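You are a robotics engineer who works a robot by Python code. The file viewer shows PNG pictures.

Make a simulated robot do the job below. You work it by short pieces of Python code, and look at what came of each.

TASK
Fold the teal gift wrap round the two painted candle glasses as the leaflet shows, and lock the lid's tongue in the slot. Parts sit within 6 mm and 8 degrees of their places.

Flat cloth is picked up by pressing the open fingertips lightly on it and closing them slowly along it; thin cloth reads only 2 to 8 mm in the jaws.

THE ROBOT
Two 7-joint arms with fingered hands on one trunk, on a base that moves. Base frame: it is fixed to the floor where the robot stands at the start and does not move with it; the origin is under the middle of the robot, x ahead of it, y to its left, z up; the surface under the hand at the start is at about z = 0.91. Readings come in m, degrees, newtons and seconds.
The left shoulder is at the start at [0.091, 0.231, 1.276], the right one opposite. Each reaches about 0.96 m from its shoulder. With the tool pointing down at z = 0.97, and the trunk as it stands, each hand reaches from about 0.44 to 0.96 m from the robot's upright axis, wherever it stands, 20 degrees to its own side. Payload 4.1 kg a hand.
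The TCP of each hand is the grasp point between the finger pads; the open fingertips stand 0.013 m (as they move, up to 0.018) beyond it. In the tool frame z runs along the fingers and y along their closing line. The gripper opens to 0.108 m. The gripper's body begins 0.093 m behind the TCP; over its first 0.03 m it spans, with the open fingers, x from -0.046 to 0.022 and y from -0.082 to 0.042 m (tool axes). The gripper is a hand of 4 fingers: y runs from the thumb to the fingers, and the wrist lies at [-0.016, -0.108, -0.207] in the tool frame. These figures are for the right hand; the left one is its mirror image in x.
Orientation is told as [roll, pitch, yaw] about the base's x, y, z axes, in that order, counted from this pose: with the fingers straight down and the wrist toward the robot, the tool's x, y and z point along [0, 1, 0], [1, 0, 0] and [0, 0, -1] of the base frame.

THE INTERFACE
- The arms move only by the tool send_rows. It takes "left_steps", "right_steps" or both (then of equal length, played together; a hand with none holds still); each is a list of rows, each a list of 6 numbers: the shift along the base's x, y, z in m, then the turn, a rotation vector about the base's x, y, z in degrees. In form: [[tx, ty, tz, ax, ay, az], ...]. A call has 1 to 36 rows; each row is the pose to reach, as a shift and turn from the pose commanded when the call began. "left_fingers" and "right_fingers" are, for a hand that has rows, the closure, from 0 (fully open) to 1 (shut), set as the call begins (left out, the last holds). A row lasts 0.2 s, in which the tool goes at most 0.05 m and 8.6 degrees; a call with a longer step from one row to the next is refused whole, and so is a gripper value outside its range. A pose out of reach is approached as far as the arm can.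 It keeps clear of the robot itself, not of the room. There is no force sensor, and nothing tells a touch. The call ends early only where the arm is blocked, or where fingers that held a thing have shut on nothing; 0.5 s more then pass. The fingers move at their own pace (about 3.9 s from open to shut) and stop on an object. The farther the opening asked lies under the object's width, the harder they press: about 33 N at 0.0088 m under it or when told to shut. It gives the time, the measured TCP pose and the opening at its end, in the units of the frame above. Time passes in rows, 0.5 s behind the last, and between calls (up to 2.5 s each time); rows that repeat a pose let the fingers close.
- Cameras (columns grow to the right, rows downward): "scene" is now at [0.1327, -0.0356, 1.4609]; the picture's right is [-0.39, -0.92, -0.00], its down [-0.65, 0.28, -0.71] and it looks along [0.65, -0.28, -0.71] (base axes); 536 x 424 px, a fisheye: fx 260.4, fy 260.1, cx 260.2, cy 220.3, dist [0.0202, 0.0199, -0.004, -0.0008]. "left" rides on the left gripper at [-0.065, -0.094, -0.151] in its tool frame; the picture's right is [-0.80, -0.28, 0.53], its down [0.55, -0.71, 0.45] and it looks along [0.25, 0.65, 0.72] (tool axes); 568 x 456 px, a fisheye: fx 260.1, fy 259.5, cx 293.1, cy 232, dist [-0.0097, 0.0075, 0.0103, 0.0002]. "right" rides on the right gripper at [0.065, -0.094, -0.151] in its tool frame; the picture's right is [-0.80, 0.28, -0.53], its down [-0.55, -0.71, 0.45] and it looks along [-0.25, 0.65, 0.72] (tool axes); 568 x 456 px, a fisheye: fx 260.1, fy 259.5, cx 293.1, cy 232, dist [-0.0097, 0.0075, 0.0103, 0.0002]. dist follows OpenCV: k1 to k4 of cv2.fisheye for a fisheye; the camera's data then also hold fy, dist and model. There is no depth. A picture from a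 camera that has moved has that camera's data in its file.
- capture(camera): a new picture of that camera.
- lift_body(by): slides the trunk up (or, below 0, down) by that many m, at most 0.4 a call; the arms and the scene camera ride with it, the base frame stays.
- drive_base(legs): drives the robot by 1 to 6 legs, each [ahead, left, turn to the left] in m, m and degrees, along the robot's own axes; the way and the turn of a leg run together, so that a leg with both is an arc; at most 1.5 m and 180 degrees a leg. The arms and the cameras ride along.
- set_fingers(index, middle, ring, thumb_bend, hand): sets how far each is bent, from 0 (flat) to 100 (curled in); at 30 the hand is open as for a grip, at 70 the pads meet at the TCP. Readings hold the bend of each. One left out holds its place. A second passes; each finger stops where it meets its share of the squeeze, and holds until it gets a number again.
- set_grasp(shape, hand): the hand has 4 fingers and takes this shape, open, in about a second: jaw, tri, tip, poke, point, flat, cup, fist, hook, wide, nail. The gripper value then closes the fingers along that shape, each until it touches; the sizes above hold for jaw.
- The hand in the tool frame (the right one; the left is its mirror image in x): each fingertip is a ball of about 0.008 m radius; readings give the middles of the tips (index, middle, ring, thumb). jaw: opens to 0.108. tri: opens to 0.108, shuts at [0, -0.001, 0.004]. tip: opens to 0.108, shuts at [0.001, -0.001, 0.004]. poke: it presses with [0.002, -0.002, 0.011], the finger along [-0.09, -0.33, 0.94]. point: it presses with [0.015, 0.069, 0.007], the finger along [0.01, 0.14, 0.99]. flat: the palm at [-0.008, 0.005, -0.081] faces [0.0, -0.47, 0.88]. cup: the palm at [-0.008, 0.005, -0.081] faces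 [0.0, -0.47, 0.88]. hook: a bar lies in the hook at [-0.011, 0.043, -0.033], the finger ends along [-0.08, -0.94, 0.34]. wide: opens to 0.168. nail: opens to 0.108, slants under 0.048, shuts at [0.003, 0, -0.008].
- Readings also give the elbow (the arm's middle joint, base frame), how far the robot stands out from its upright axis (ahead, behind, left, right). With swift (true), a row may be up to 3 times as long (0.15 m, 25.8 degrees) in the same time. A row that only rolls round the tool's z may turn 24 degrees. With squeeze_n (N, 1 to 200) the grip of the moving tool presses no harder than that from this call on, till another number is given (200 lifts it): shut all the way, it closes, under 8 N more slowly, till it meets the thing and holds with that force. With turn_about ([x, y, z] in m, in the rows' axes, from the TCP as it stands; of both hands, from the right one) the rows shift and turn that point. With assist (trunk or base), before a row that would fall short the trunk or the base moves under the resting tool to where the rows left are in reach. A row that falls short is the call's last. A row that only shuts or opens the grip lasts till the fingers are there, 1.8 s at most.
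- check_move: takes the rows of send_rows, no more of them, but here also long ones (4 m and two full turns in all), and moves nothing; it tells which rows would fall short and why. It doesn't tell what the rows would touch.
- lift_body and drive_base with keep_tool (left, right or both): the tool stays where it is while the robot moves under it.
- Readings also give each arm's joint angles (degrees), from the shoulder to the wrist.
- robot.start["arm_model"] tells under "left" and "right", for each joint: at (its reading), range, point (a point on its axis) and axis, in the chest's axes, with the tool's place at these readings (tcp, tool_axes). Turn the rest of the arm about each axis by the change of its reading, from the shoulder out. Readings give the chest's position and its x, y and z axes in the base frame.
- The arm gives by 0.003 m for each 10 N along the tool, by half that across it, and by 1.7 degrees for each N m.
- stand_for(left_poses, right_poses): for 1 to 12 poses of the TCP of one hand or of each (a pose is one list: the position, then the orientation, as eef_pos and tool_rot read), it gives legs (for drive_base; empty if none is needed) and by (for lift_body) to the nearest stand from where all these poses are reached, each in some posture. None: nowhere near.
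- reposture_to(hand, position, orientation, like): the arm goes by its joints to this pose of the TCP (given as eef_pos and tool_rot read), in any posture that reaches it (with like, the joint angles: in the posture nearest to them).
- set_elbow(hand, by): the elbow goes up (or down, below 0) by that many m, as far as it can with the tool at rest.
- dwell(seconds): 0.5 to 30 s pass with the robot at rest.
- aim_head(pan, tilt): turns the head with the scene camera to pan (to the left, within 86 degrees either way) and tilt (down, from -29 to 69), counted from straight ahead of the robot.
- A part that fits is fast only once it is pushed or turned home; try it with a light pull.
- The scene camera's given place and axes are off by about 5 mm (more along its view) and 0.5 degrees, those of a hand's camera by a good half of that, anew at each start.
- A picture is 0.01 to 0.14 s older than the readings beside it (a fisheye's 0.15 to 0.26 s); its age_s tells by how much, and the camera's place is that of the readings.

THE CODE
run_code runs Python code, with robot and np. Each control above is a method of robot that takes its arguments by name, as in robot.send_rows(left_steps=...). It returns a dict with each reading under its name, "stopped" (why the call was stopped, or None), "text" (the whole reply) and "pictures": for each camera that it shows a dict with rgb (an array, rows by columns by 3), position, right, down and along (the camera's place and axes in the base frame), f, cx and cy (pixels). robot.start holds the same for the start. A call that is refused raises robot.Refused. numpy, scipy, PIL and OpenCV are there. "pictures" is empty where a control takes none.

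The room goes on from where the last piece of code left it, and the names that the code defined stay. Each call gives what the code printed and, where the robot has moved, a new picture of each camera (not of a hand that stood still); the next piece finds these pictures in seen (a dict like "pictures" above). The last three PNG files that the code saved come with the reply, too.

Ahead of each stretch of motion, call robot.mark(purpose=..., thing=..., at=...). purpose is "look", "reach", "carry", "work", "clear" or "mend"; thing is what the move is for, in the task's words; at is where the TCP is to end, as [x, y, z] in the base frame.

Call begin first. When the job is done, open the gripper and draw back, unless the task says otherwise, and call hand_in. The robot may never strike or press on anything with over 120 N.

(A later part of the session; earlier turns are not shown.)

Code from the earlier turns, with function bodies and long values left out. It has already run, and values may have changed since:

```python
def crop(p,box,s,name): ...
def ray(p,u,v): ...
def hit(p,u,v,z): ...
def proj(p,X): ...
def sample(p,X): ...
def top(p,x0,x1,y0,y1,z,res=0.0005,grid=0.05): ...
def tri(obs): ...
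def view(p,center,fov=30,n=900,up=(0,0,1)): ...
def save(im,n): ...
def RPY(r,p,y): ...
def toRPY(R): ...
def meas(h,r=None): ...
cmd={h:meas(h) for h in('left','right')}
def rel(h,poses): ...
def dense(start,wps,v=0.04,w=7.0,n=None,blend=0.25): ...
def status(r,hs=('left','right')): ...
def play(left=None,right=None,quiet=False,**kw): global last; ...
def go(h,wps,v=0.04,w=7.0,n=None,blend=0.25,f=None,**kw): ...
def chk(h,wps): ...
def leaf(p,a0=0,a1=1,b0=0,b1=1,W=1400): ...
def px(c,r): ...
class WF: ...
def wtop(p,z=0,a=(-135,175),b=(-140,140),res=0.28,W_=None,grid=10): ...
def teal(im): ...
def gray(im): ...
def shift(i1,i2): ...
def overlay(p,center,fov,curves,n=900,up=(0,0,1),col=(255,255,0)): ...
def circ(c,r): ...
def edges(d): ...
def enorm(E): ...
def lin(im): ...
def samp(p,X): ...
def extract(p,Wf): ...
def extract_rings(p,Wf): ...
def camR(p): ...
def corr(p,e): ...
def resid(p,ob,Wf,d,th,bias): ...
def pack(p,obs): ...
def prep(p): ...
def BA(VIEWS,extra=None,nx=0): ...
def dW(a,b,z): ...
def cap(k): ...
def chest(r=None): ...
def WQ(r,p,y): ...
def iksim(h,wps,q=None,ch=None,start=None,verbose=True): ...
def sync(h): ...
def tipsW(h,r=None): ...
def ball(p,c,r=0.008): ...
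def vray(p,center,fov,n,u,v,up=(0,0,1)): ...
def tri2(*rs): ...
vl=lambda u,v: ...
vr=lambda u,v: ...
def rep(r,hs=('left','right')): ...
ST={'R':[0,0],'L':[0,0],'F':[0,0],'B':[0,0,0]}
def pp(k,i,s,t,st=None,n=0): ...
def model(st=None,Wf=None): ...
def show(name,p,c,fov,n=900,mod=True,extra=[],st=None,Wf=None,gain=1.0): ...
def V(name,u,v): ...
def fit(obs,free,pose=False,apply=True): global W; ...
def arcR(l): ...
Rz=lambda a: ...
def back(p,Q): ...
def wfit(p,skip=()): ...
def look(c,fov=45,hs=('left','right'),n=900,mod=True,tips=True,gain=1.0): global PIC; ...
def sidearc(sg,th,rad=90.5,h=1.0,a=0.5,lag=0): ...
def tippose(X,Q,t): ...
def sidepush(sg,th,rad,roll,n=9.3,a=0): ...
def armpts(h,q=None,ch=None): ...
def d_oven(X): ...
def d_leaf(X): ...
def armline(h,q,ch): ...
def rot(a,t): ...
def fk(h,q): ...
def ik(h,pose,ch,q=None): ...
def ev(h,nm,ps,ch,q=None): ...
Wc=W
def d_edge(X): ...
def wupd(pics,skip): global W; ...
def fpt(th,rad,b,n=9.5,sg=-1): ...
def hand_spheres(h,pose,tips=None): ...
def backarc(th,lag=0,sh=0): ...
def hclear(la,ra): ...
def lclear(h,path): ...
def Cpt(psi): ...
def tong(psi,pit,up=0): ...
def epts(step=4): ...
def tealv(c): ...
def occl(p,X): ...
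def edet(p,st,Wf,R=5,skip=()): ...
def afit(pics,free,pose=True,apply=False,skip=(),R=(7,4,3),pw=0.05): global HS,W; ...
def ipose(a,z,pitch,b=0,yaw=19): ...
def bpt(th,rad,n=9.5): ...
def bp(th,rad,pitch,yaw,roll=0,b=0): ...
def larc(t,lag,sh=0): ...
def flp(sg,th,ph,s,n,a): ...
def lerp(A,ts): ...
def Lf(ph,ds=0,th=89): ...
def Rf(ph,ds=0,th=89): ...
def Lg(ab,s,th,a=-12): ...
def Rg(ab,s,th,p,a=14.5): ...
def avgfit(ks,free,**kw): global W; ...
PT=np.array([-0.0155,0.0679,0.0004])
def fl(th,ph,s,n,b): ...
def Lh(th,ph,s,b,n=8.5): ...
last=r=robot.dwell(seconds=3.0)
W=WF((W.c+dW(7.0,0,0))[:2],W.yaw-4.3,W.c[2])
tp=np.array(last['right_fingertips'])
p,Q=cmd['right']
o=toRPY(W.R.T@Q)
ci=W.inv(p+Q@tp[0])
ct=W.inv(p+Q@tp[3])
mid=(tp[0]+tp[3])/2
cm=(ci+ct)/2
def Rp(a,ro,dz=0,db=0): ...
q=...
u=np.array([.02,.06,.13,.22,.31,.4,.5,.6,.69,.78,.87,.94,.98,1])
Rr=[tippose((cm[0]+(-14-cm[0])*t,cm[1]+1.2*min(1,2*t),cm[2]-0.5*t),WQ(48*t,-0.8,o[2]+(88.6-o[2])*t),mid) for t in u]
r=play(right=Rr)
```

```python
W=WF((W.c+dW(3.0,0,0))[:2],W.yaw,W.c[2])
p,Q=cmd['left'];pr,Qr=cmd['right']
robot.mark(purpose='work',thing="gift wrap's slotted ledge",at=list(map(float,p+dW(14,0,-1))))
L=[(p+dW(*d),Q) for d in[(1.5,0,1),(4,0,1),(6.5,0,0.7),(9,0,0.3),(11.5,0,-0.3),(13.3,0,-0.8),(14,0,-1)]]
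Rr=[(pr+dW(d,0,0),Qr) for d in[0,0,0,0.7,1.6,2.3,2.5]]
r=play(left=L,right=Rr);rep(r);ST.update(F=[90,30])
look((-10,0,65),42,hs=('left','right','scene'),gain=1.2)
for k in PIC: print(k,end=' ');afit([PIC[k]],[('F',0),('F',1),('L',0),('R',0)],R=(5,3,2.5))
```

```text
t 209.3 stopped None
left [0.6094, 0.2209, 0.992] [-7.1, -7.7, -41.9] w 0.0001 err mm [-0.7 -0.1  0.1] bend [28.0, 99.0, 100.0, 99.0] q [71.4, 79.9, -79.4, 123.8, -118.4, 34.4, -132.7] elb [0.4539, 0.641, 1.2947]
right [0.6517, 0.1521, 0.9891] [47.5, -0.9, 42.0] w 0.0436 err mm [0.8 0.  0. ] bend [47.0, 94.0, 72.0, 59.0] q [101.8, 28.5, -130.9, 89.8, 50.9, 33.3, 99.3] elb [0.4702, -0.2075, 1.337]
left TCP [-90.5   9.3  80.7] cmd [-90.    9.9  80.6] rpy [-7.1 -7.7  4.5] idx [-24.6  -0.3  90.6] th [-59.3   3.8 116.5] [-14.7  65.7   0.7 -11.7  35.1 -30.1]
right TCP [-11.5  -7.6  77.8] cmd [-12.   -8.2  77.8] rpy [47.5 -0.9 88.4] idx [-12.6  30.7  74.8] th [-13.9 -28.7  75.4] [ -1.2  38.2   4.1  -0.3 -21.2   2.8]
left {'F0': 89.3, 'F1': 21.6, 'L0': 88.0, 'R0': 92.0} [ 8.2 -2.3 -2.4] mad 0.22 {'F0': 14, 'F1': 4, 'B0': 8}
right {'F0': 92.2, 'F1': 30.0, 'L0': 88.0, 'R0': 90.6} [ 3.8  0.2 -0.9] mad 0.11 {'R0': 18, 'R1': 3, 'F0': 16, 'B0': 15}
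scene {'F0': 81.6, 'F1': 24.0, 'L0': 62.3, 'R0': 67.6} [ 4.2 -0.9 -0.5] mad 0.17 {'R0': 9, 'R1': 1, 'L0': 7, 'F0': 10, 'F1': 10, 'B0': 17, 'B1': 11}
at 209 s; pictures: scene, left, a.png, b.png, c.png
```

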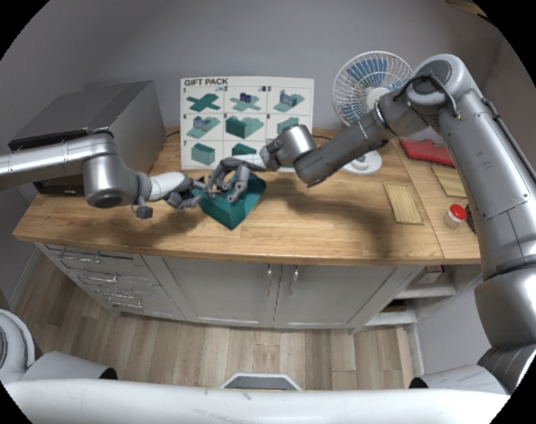

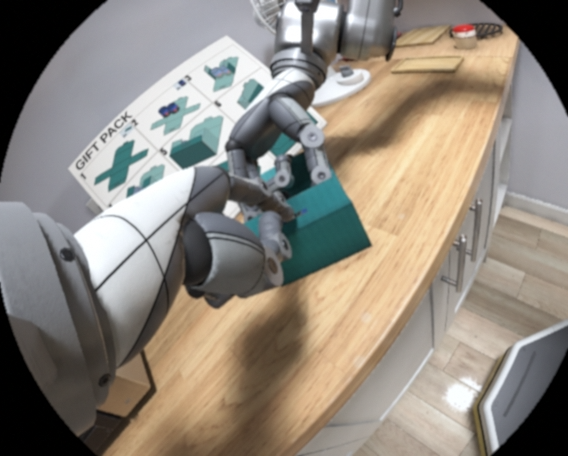

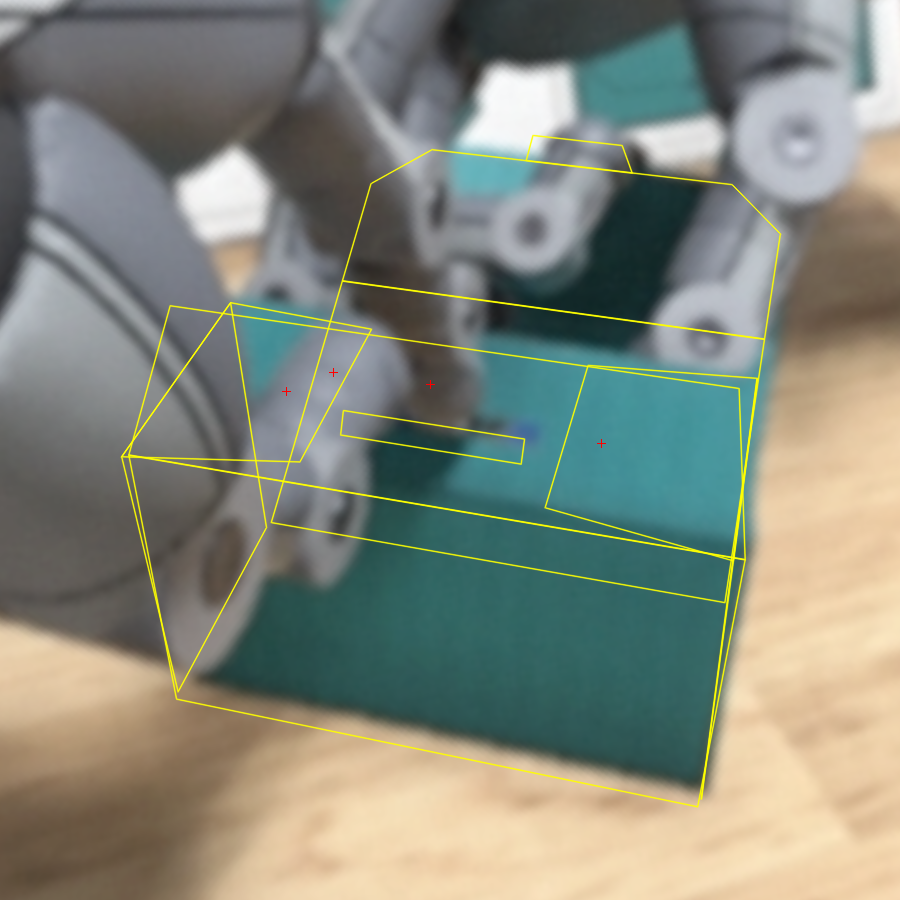

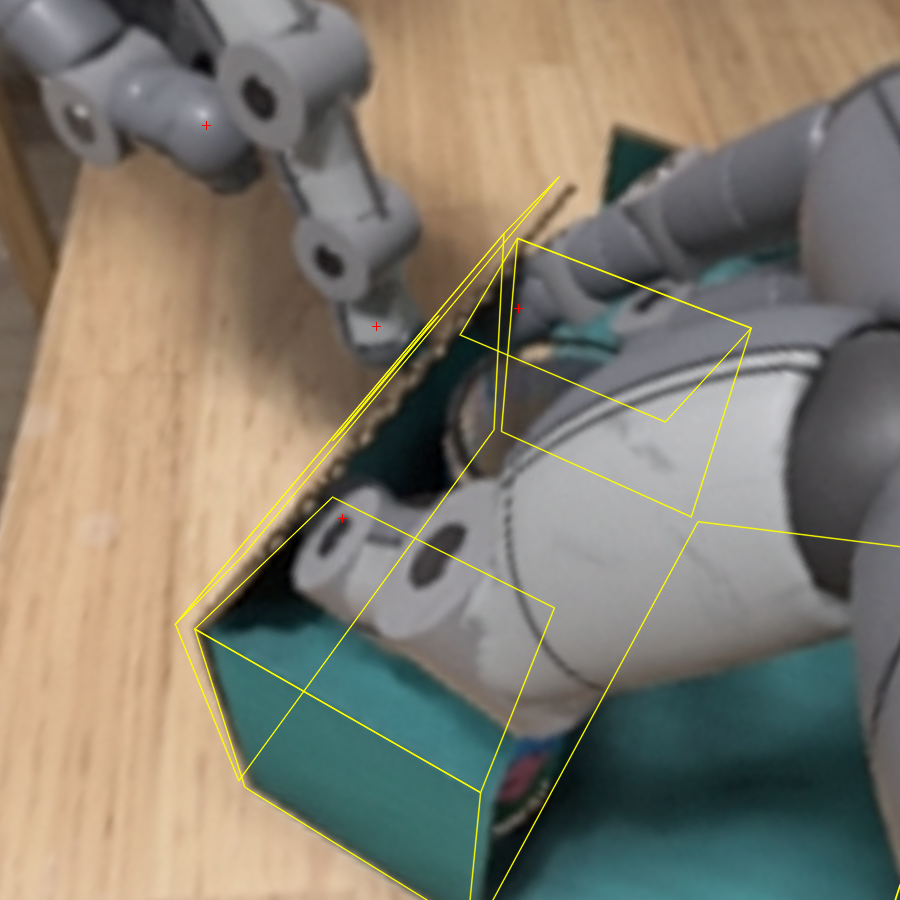

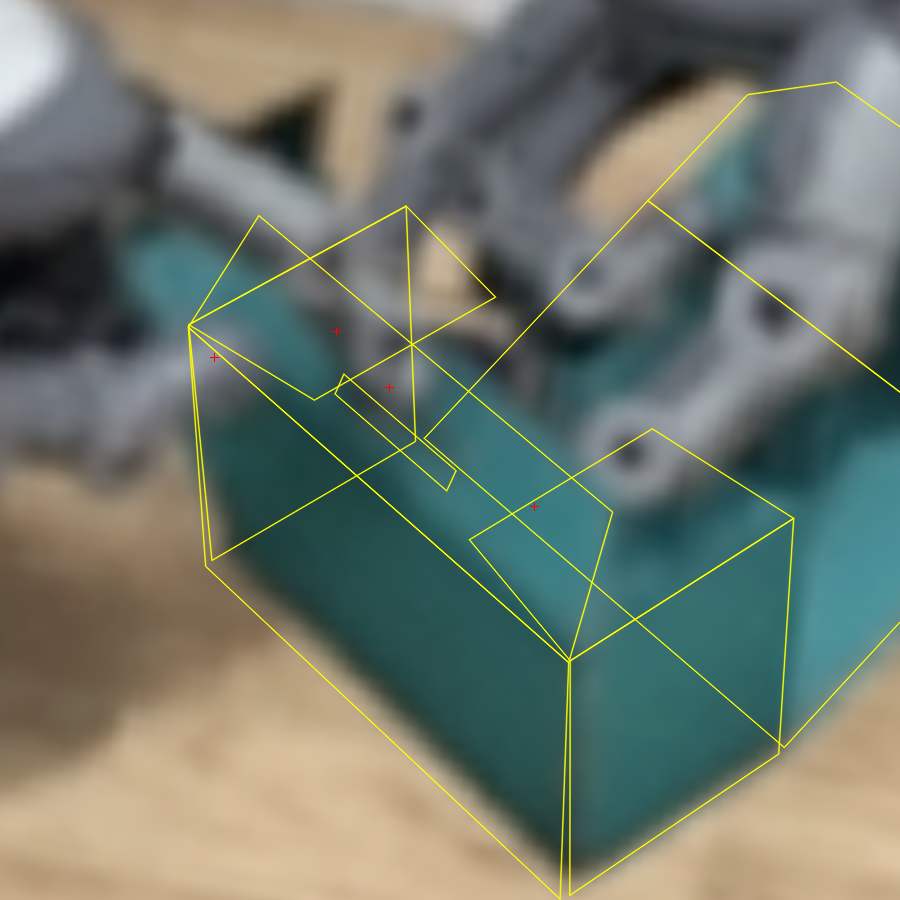

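```python
print(last['right_fingertips'],W.inv(tipsW('right')).round(1))
look((0,30,60),70,hs=('left','right','scene'),gain=1.3,mod=False)
```

```text
[[-0.0012, 0.0382, 0.0041], [-0.0088, -0.0041, -0.0527], [-0.0282, 0.018, -0.0207], [-0.0003, -0.0212, 0.0028]] [[-12.6  30.7  74.8]
 [ 33.2 -13.4 106.9]
 [ 23.3   9.5  71.3]
 [-13.9 -28.7  75.4]]
at 209 s; pictures: a.png, b.png, c.png
```

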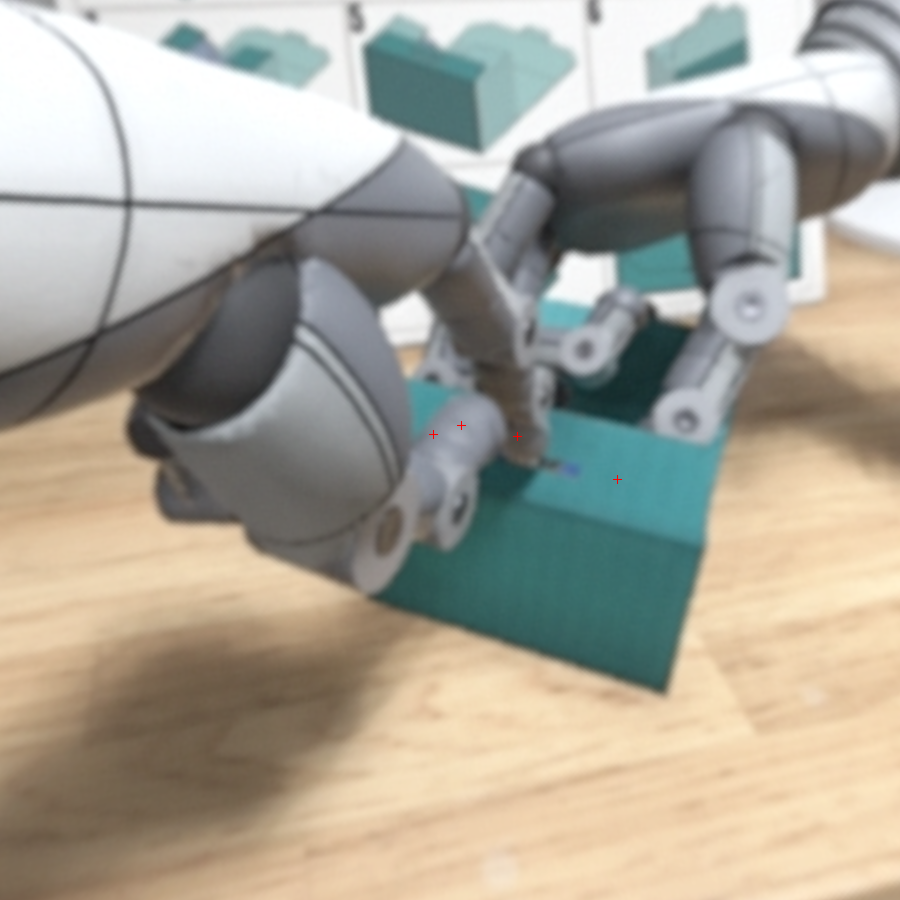

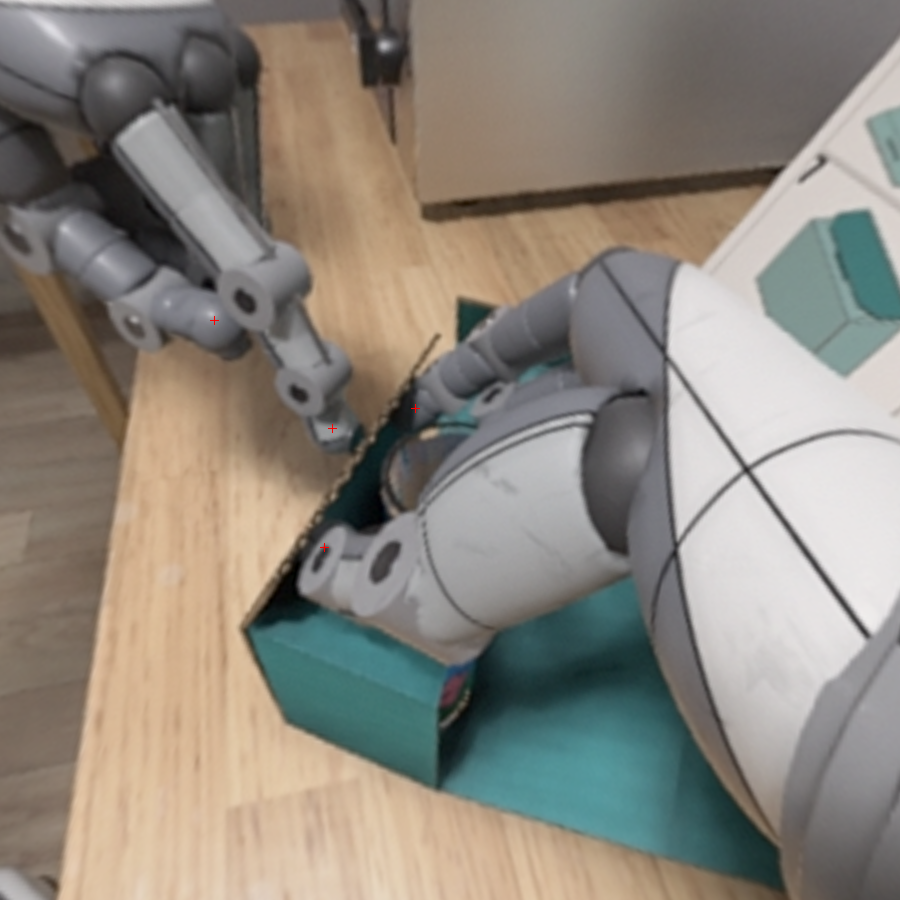

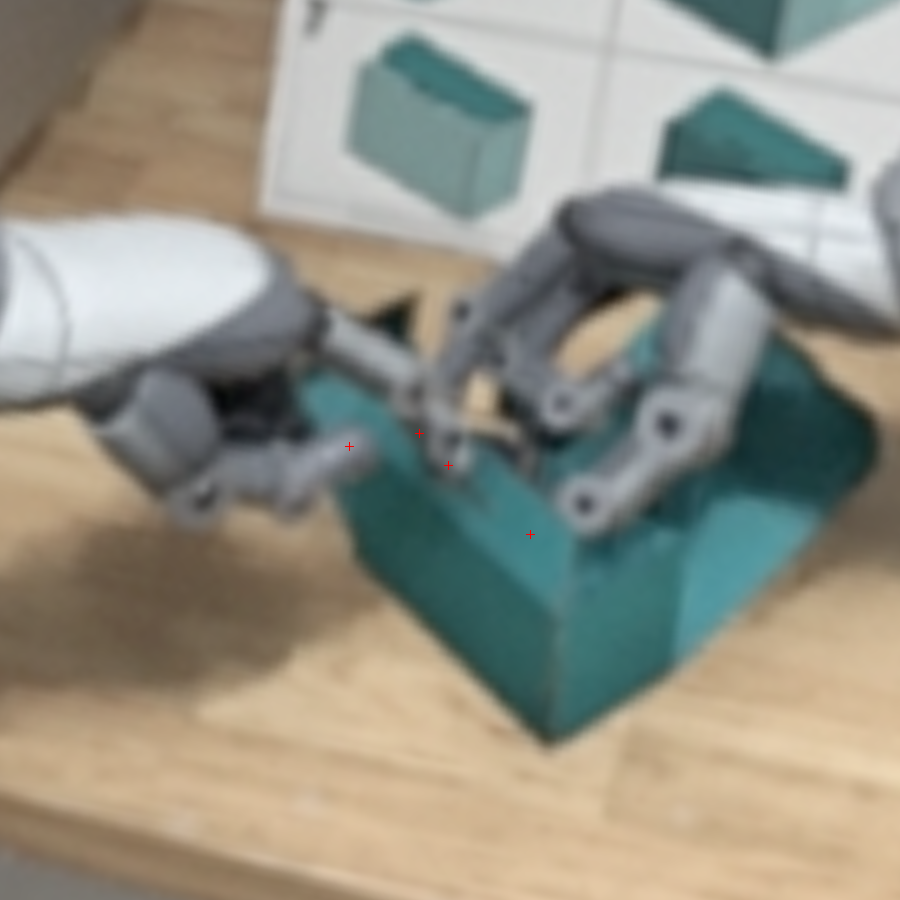

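```python
robot.mark(purpose='mend',thing="gift wrap's slotted ledge",at=list(map(float,cmd['right'][0])))
last=r=robot.set_fingers(ring=95,hand='right');status(r,('right',));print(r['right_fingertips'],W.inv(tipsW('right')).round(1))
look((-10,0,65),42,hs=('left','right','scene'),gain=1.2,mod=False)
```

```text
t 210.2 stopped None
right [0.652, 0.1518, 0.9892] [47.5, -0.9, 42.0] w 0.0436 err mm [ 1.1 -0.3  0.1] bend [47.0, 94.0, 78.0, 59.0] q [101.8, 28.5, -131.0, 89.8, 50.9, 33.3, 99.3] elb [0.4702, -0.2075, 1.337]
[[-0.0012, 0.0382, 0.0041], [-0.0088, -0.0041, -0.0527], [-0.0284, 0.0068, -0.0282], [-0.0003, -0.0212, 0.0028]] [[-12.2  30.7  74.9]
 [ 33.6 -13.4 107. ]
 [ 29.1  -1.9  76.2]
 [-13.5 -28.7  75.5]]
at 210 s; pictures: scene, a.png, b.png, c.png
```

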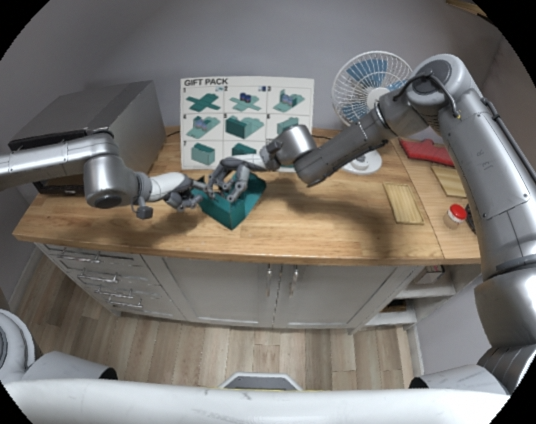

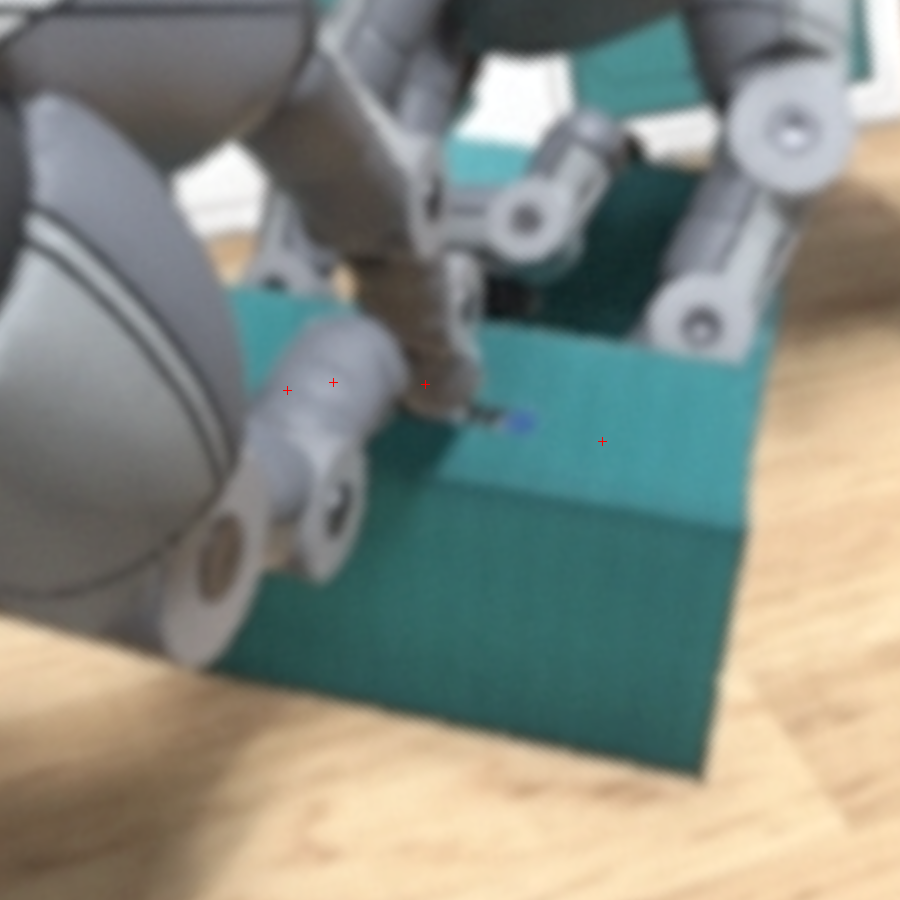

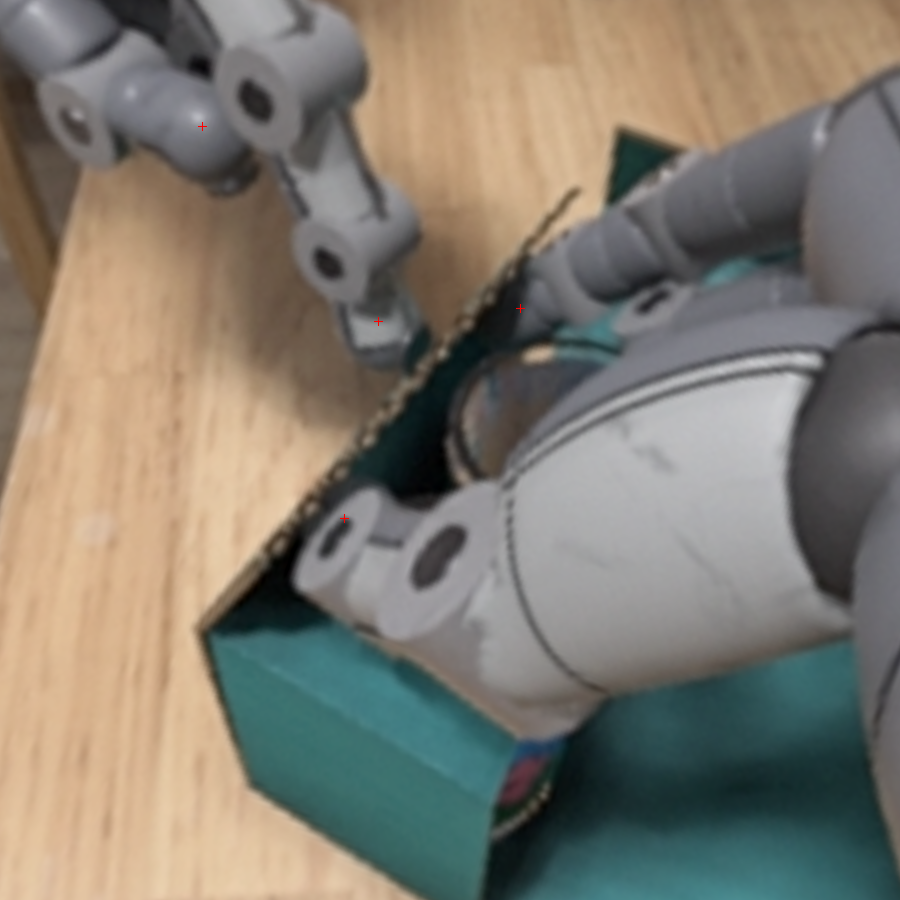

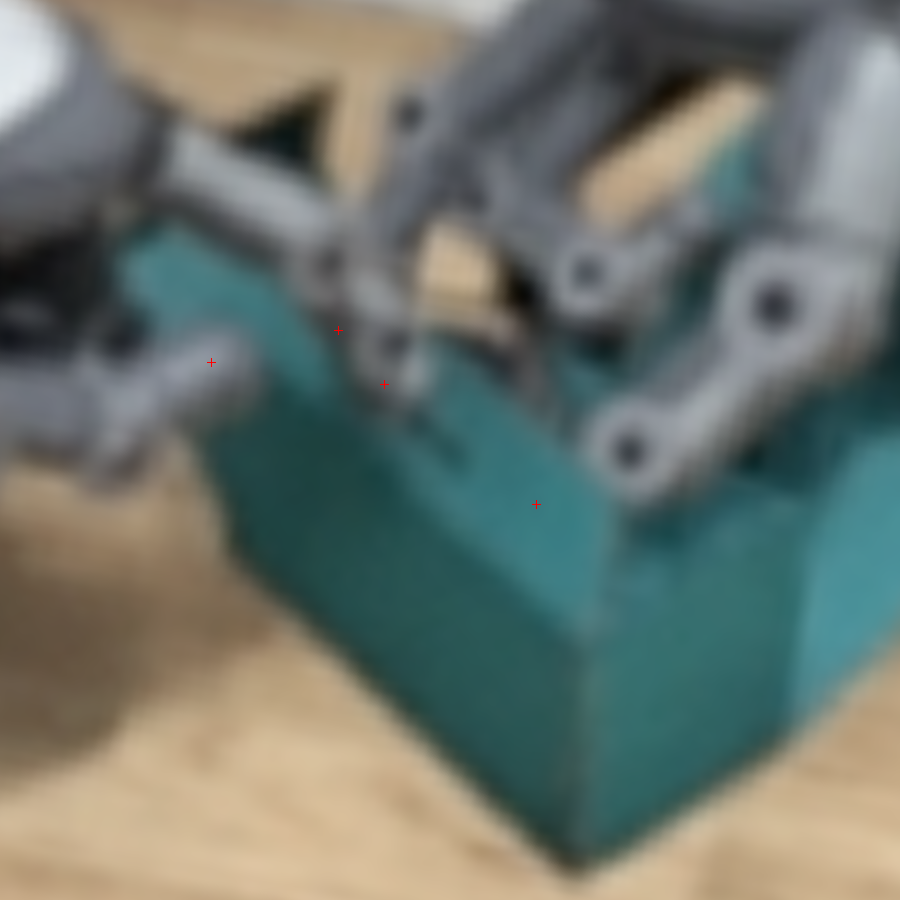

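```python
W=WF((W.c+dW(3.8,0,0))[:2],W.yaw-0.9,W.c[2])
p,Q=cmd['left'];pr,Qr=cmd['right']
def nl(ps,s): t=np.radians(ps);return np.array([s*np.sin(t)-1.5*np.cos(t),0,s*np.cos(t)+1.5*np.sin(t)])
pss=[29,33,39,45,51,56,59,60]
L=[(p+dW(*(nl(x,19+1.5*(x-27)/33)-nl(27,19)-[1.2*(x-27)/33,0,0])),Q) for x in pss]
xc=lambda x:np.interp(x,[27,35,45,55,65,75,90],[10.7,15,21.5,27.5,33,38,41])-10.7
Rr=[(pr+dW(xc(x),-xc(x)*0.12,-0.8*min(1,xc(x)/5)),Qr) for x in pss]
r=play(left=L,right=Rr);rep(r);print(r['right_fingertips']);ST.update(F=[91,58],L=[50,45])
look((-10,0,65),42,hs=('left','right','scene'),gain=1.2)
for k in PIC: print(k,end=' ');afit([PIC[k]],[('F',0),('F',1),('R',0)],R=(5,3,2.5),skip=('L',))
```

```text
t 212.3 stopped None
left [0.6164, 0.2154, 0.9846] [-6.9, -7.4, -41.9] w 0.0001 err mm [ 0.5  0.7 -1.2] bend [27.0, 99.0, 100.0, 99.0] q [71.1, 78.1, -79.6, 122.3, -119.0, 34.8, -132.6] elb [0.4634, 0.635, 1.2892]
right [0.6614, 0.1376, 0.9873] [47.6, -1.1, 42.3] w 0.0435 err mm [-1.1  1.5 -1. ] bend [47.0, 94.0, 88.0, 59.0] q [100.0, 29.4, -130.3, 86.4, 45.2, 35.3, 103.6] elb [0.4675, -0.2146, 1.3301]
left TCP [-85.6   9.2  73.3] cmd [-85.4   8.4  74.5] rpy [-6.9 -7.4  5.4] idx [-15.9   0.8  83.3] th [-54.2   4.1 108.9] [-14.9  69.3   0.7 -11.7  35.1 -30.1]
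right TCP [  2.1 -10.5  76. ] cmd [  3.9 -10.7  77. ] rpy [47.6 -1.1 89.6] idx [-1.5 27.  72.7] th [  1.4 -30.1  73.8] [ -0.4  37.4   5.6  -1.  -19.6   1.7]
[[-0.0004, 0.0374, 0.0056], [-0.0088, -0.0041, -0.0527], [-0.0275, -0.0073, -0.0472], [-0.001, -0.0196, 0.0017]]
left {'F0': 98.5, 'F1': 56.5, 'R0': 92.0} [14.  -3.9 -1.8] mad 0.16 {'F0': 13, 'F1': 5, 'B0': 9, 'B1': 1}
right {'F0': 91.0, 'F1': 58.0, 'R0': 92.0} [ 0.2 -1.5 -0.5] mad 0.08 {'B0': 17, 'B1': 1}
scene {'F0': 85.4, 'F1': 56.2, 'R0': 56.0} [14.4 -1.5 -0.5] mad 0.1 {'R0': 8, 'F1': 6, 'B0': 17, 'B1': 11, 'B2': 2}
at 212 s; pictures: scene, right, left, a.png, b.png, c.png
```

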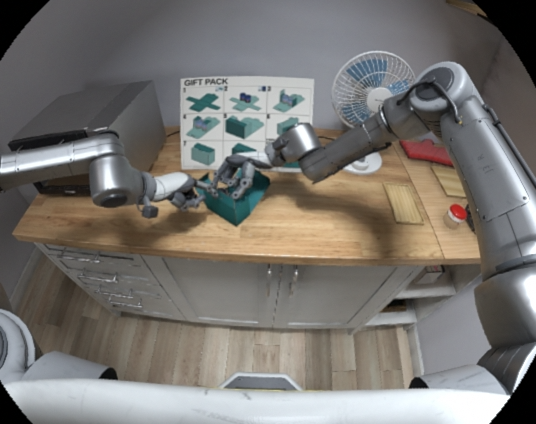

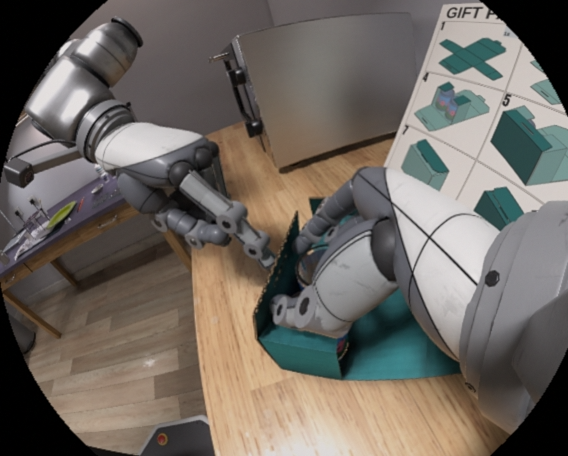

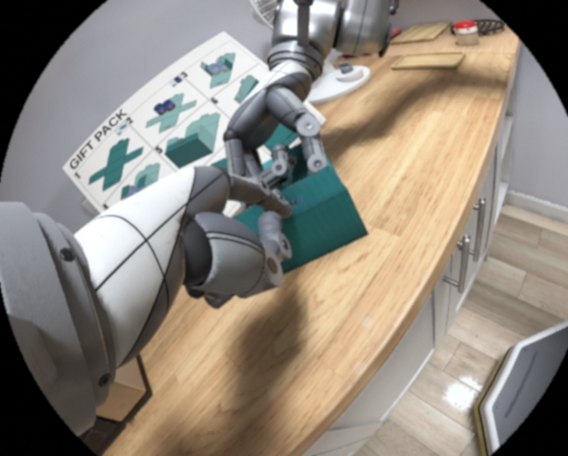

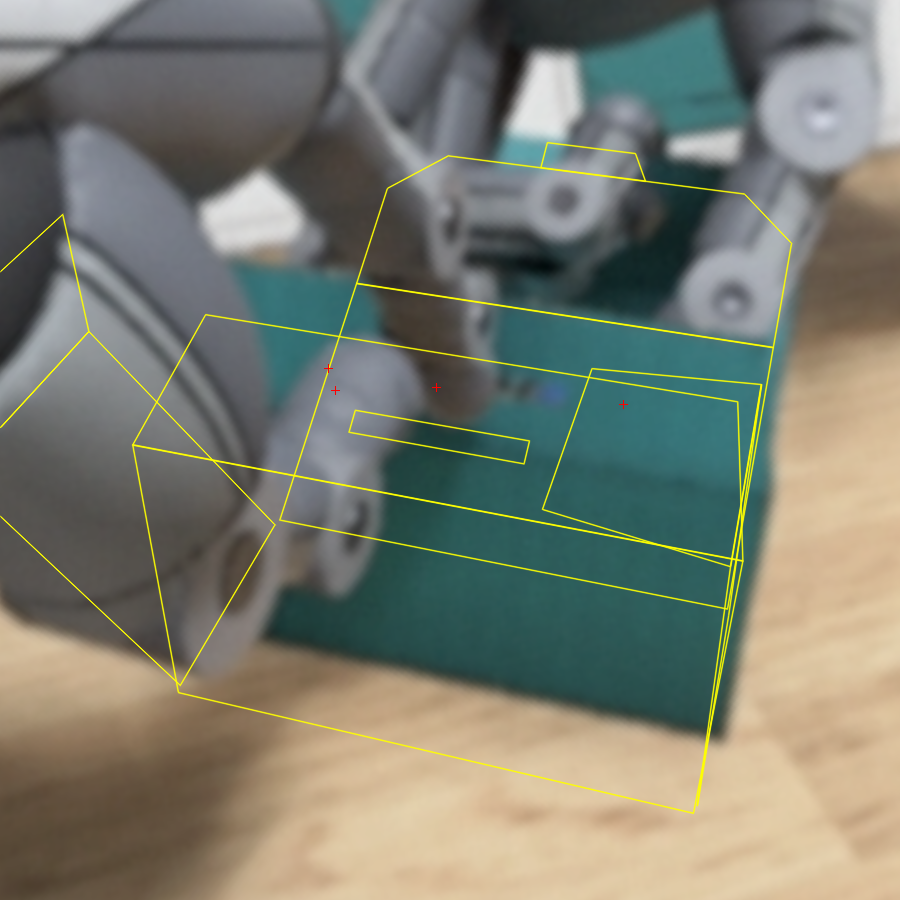

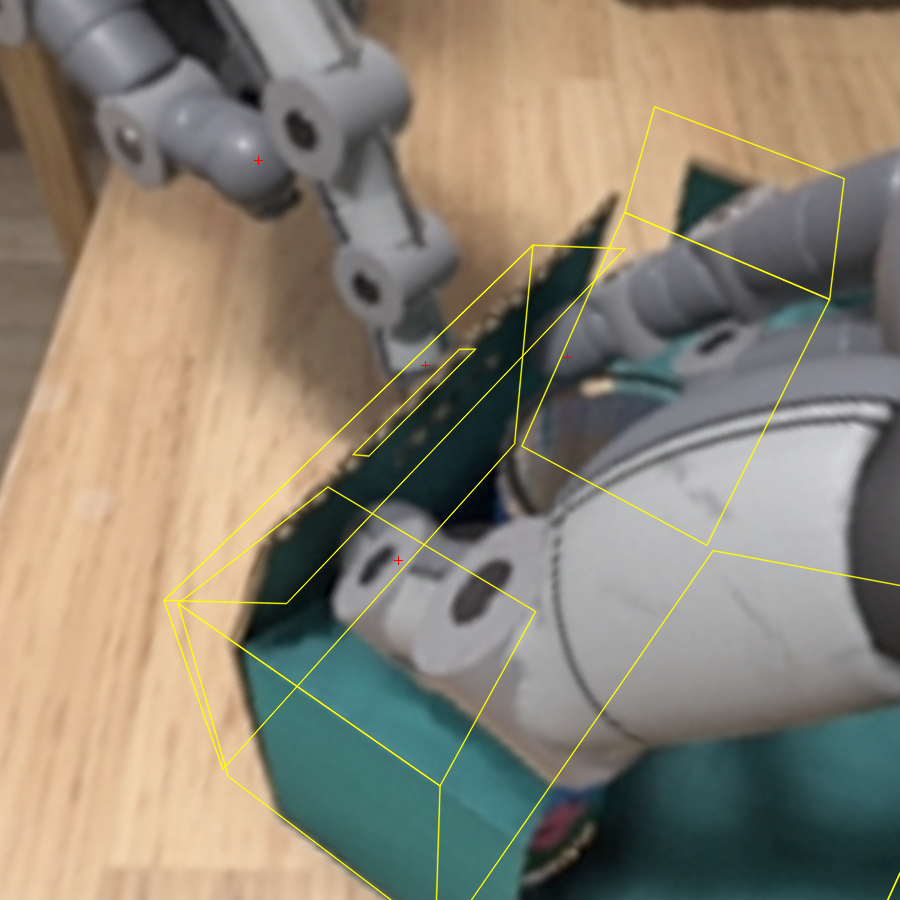

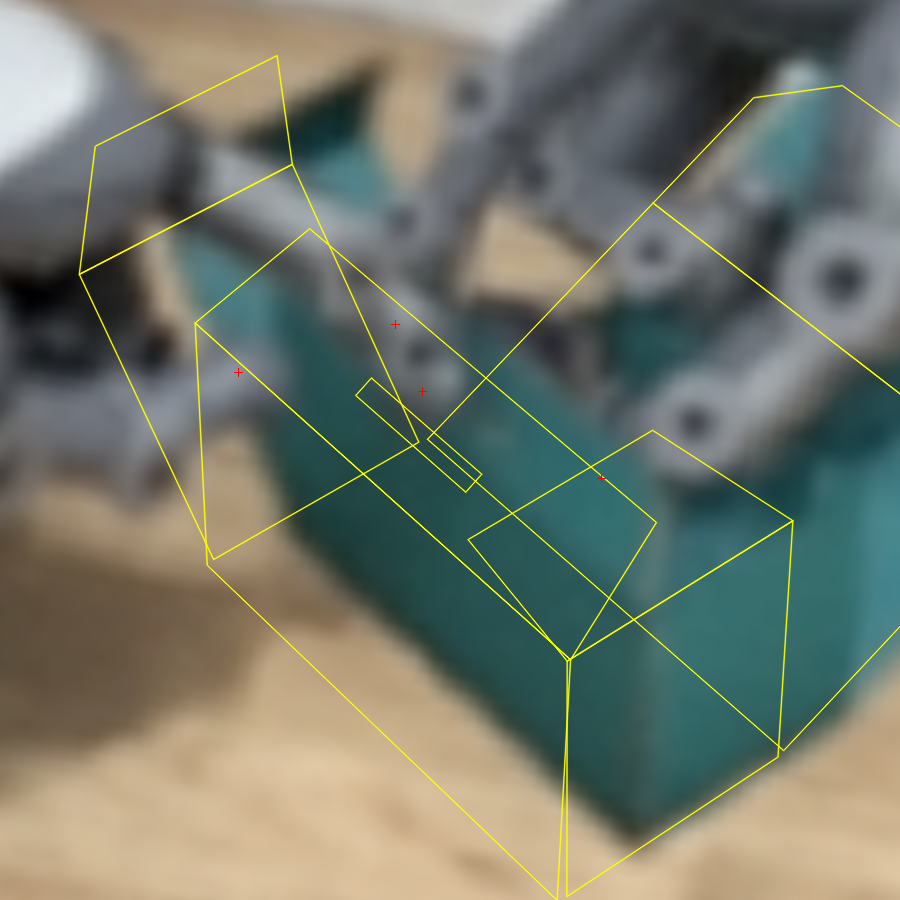

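```python
p27=p.copy();Q27=Q.copy()
W=WF((W.c+dW(15,-1.5,0))[:2],W.yaw-0.7,W.c[2])
pr,Qr=cmd['right'];tp=np.array(last['right_fingertips']);mid=(tp[0]+tp[3])/2;cm=W.inv(pr+Qr@mid);o=toRPY(W.R.T@Qr);print(cm,o)
RF=tippose(cm+[0,0,-4],WQ(55,o[1]+1.5,o[2]),mid)
def Lk(ps,s=22.5): return (p27+dW(*(nl(ps,s)-nl(27,19)+[19+np.interp(ps,[12,50],[0,-1.9]),0,0])),Q27)
print([W.inv(Lk(x)[0]+Q27@PT).round(1) for x in(12,30,50)],W.inv(cmd['left'][0]+Q27@PT))
L=dense(cmd['left'],[Lk(10)],n=5)+[Lk(x) for x in(15,22,29,36,42,47,49)]
Rr=dense(cmd['right'],[RF],n=5);Rr+=[RF]*7
c=robot.check_move(left_steps=rel('left',L),right_steps=rel('right',Rr));print(c['text'])
if 'every row is in reach' in c['text']:
    robot.mark(purpose='work',thing="gift wrap's slotted ledge",at=list(map(float,L[-1][0])))
    r=play(left=L,right=Rr);rep(r);print(r['right_fingertips']);ST.update(F=[90,49])
    look((-10,0,65),42,hs=('left','right','scene'),gain=1.2)
```

```text
[-13.2586  -0.4511  74.148 ] [48.  -0.8 90.2]
[array([-25.7,   0.1,  95.1]), array([-19.9,   0.1,  93. ]), array([-14.6,   0.1,  88.3])] [-32.121    0.2413  84.2811]
every row is in reach
left fingertips at the last pose, as now bent (base frame): [[0.668, 0.146, 0.999], [0.629, 0.225, 1.047], [0.636, 0.24, 1.051], [0.646, 0.175, 1.023]]
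right fingertips at the last pose, as now bent (base frame): [[0.687, 0.165, 0.98], [0.692, 0.098, 1.006], [0.694, 0.089, 0.989], [0.646, 0.124, 0.981]]
t 215.3 stopped None
left [0.626, 0.2023, 0.9907] [-7.1, -7.8, -41.7] w 0.0001 err mm [-1.4  0.5  0.6] bend [28.0, 99.0, 100.0, 99.0] q [72.1, 76.1, -79.1, 120.2, -117.8, 35.4, -133.1] elb [0.4709, 0.6237, 1.2896]
right [0.6629, 0.1353, 0.9827] [55.0, 0.4, 42.0] w 0.0428 err mm [ 0.1 -0.6 -1.5] bend [47.0, 94.0, 95.0, 59.0] q [96.0, 28.4, -129.6, 80.7, 42.4, 42.4, 110.3] elb [0.4709, -0.2146, 1.3011]
left TCP [-84.6   7.8  79.4] cmd [-83.2   8.6  78.9] rpy [-7.1 -7.8  6.3] idx [-17.1   0.3  89.3] th [-53.4   3.3 115.2] [-14.8  67.    1.1 -11.7  35.1 -30.1]
right TCP [-10.1  -9.6  71.4] cmd [-10.6  -9.3  72.9] rpy [55.   0.4 90. ] idx [-14.4  27.8  67.6] th [-10.9 -29.2  69.8] [ -0.4  37.4   5.6  -1.  -19.6   1.7]
[[-0.0004, 0.0374, 0.0056], [-0.0088, -0.0041, -0.0527], [-0.0267, -0.0161, -0.0586], [-0.001, -0.0196, 0.0017]]
at 215 s; pictures: scene, right, left, a.png, b.png, c.png
```

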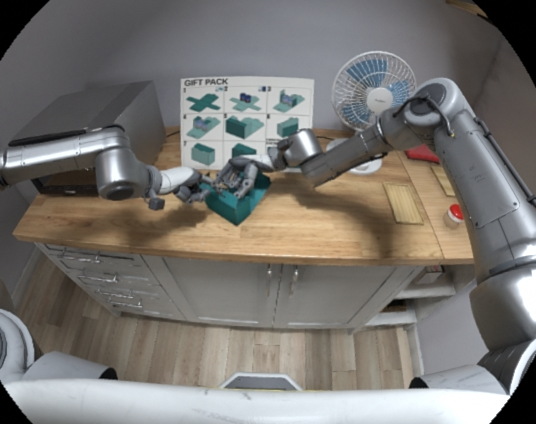

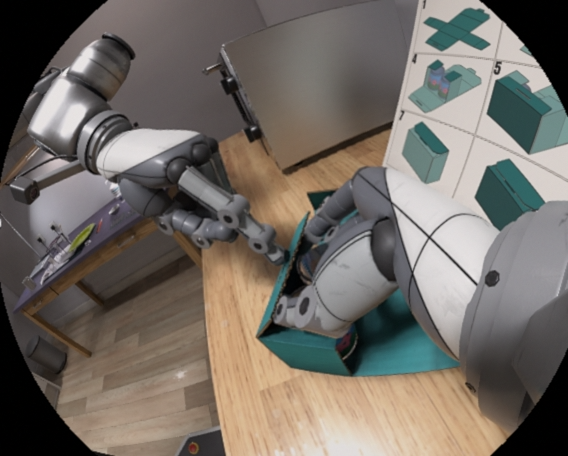

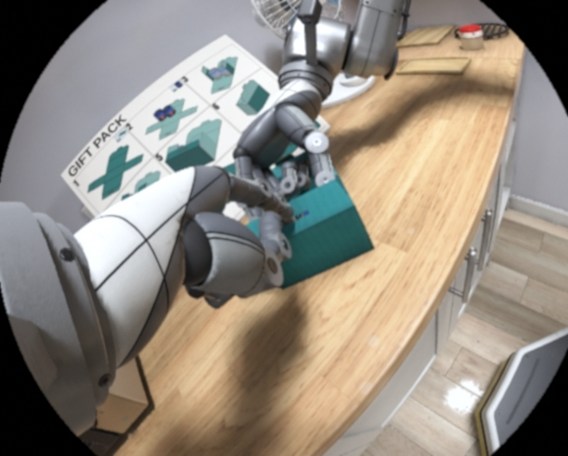

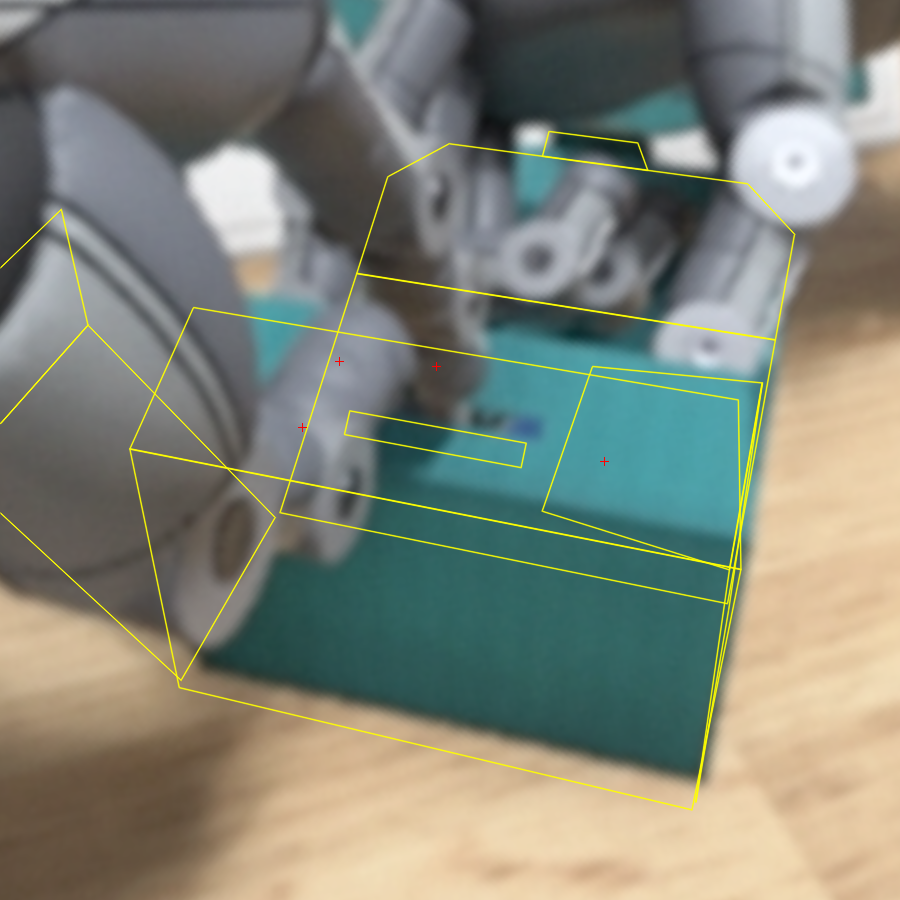

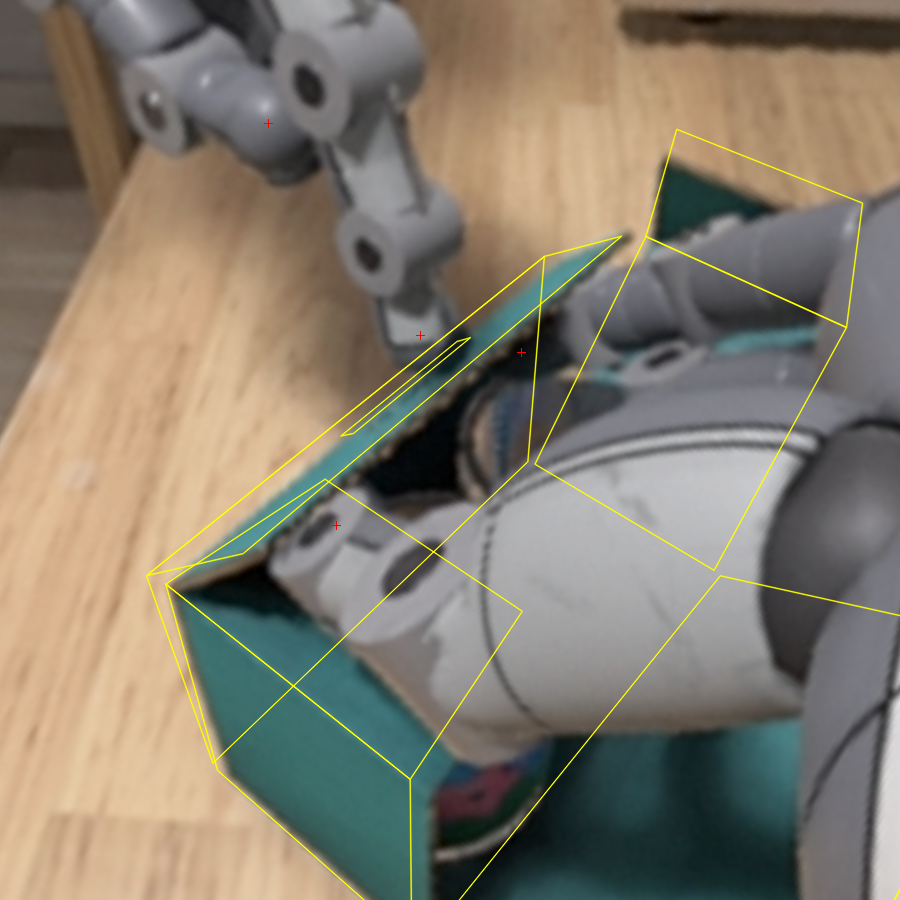

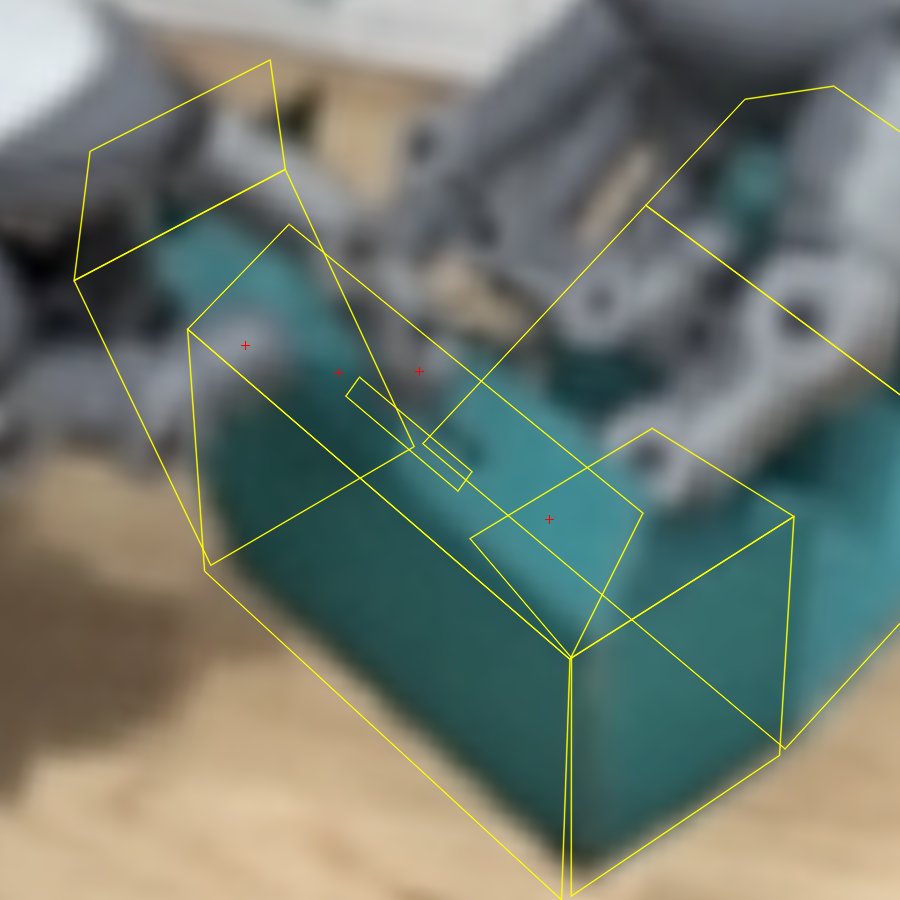

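```python
look((0,10,70),50,hs=('right','scene'),gain=1.3,mod=False)
X=W.inv(tri2(V('a',0,0),V('b',0,0))[0])
print(last['text'])
```

```text
time_s: 215.3
left_eef_pos: [0.626, 0.2023, 0.9907]
left_tool_rot: [-7.1, -7.8, -41.7]
left_width: 0.0001
left_shape: point
left_bend: [28.0, 99.0, 100.0, 99.0]
left_fingertips: [[-0.0148, 0.067, 0.0011], [0.0116, -0.0068, -0.0608], [0.0266, -0.0112, -0.0674], [-0.0117, 0.0351, -0.0301]]
left_joint angles: [72.1, 76.1, -79.1, 120.2, -117.8, 35.4, -133.1]
left_elbow: [0.4709, 0.6237, 1.2896]
right_eef_pos: [0.6629, 0.1353, 0.9827]
right_tool_rot: [55.0, 0.4, 42.0]
right_width: 0.0428
right_shape: fingers
right_bend: [47.0, 94.0, 95.0, 59.0]
right_fingertips: [[-0.0004, 0.0374, 0.0056], [-0.0088, -0.0041, -0.0527], [-0.0267, -0.0161, -0.0586], [-0.001, -0.0196, 0.0017]]
right_joint angles: [96.0, 28.4, -129.6, 80.7, 42.4, 42.4, 110.3]
right_elbow: [0.4709, -0.2146, 1.3011]
left joints allow a turn about the tool's z of: [10.0, -330.0]
right joints allow a turn about the tool's z of: [50.0, -60.0]
trunk travel left (down, up): [-0.75, 0.19]
robot x, y, heading: [0.0614, 0.1452, -11.2]
stands out: [0.727, 0.289, 0.631, 0.35]
chest position: [0.0667, 0.147, 1.244]
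chest axes: [[0.9801, -0.1987, -0.0038], [0.1987, 0.9801, -0.0014], [0.004, 0.0006, 1.0]]
head pan, tilt: [2.0, 49.9]
at 215 s; pictures: a.png, b.png
```

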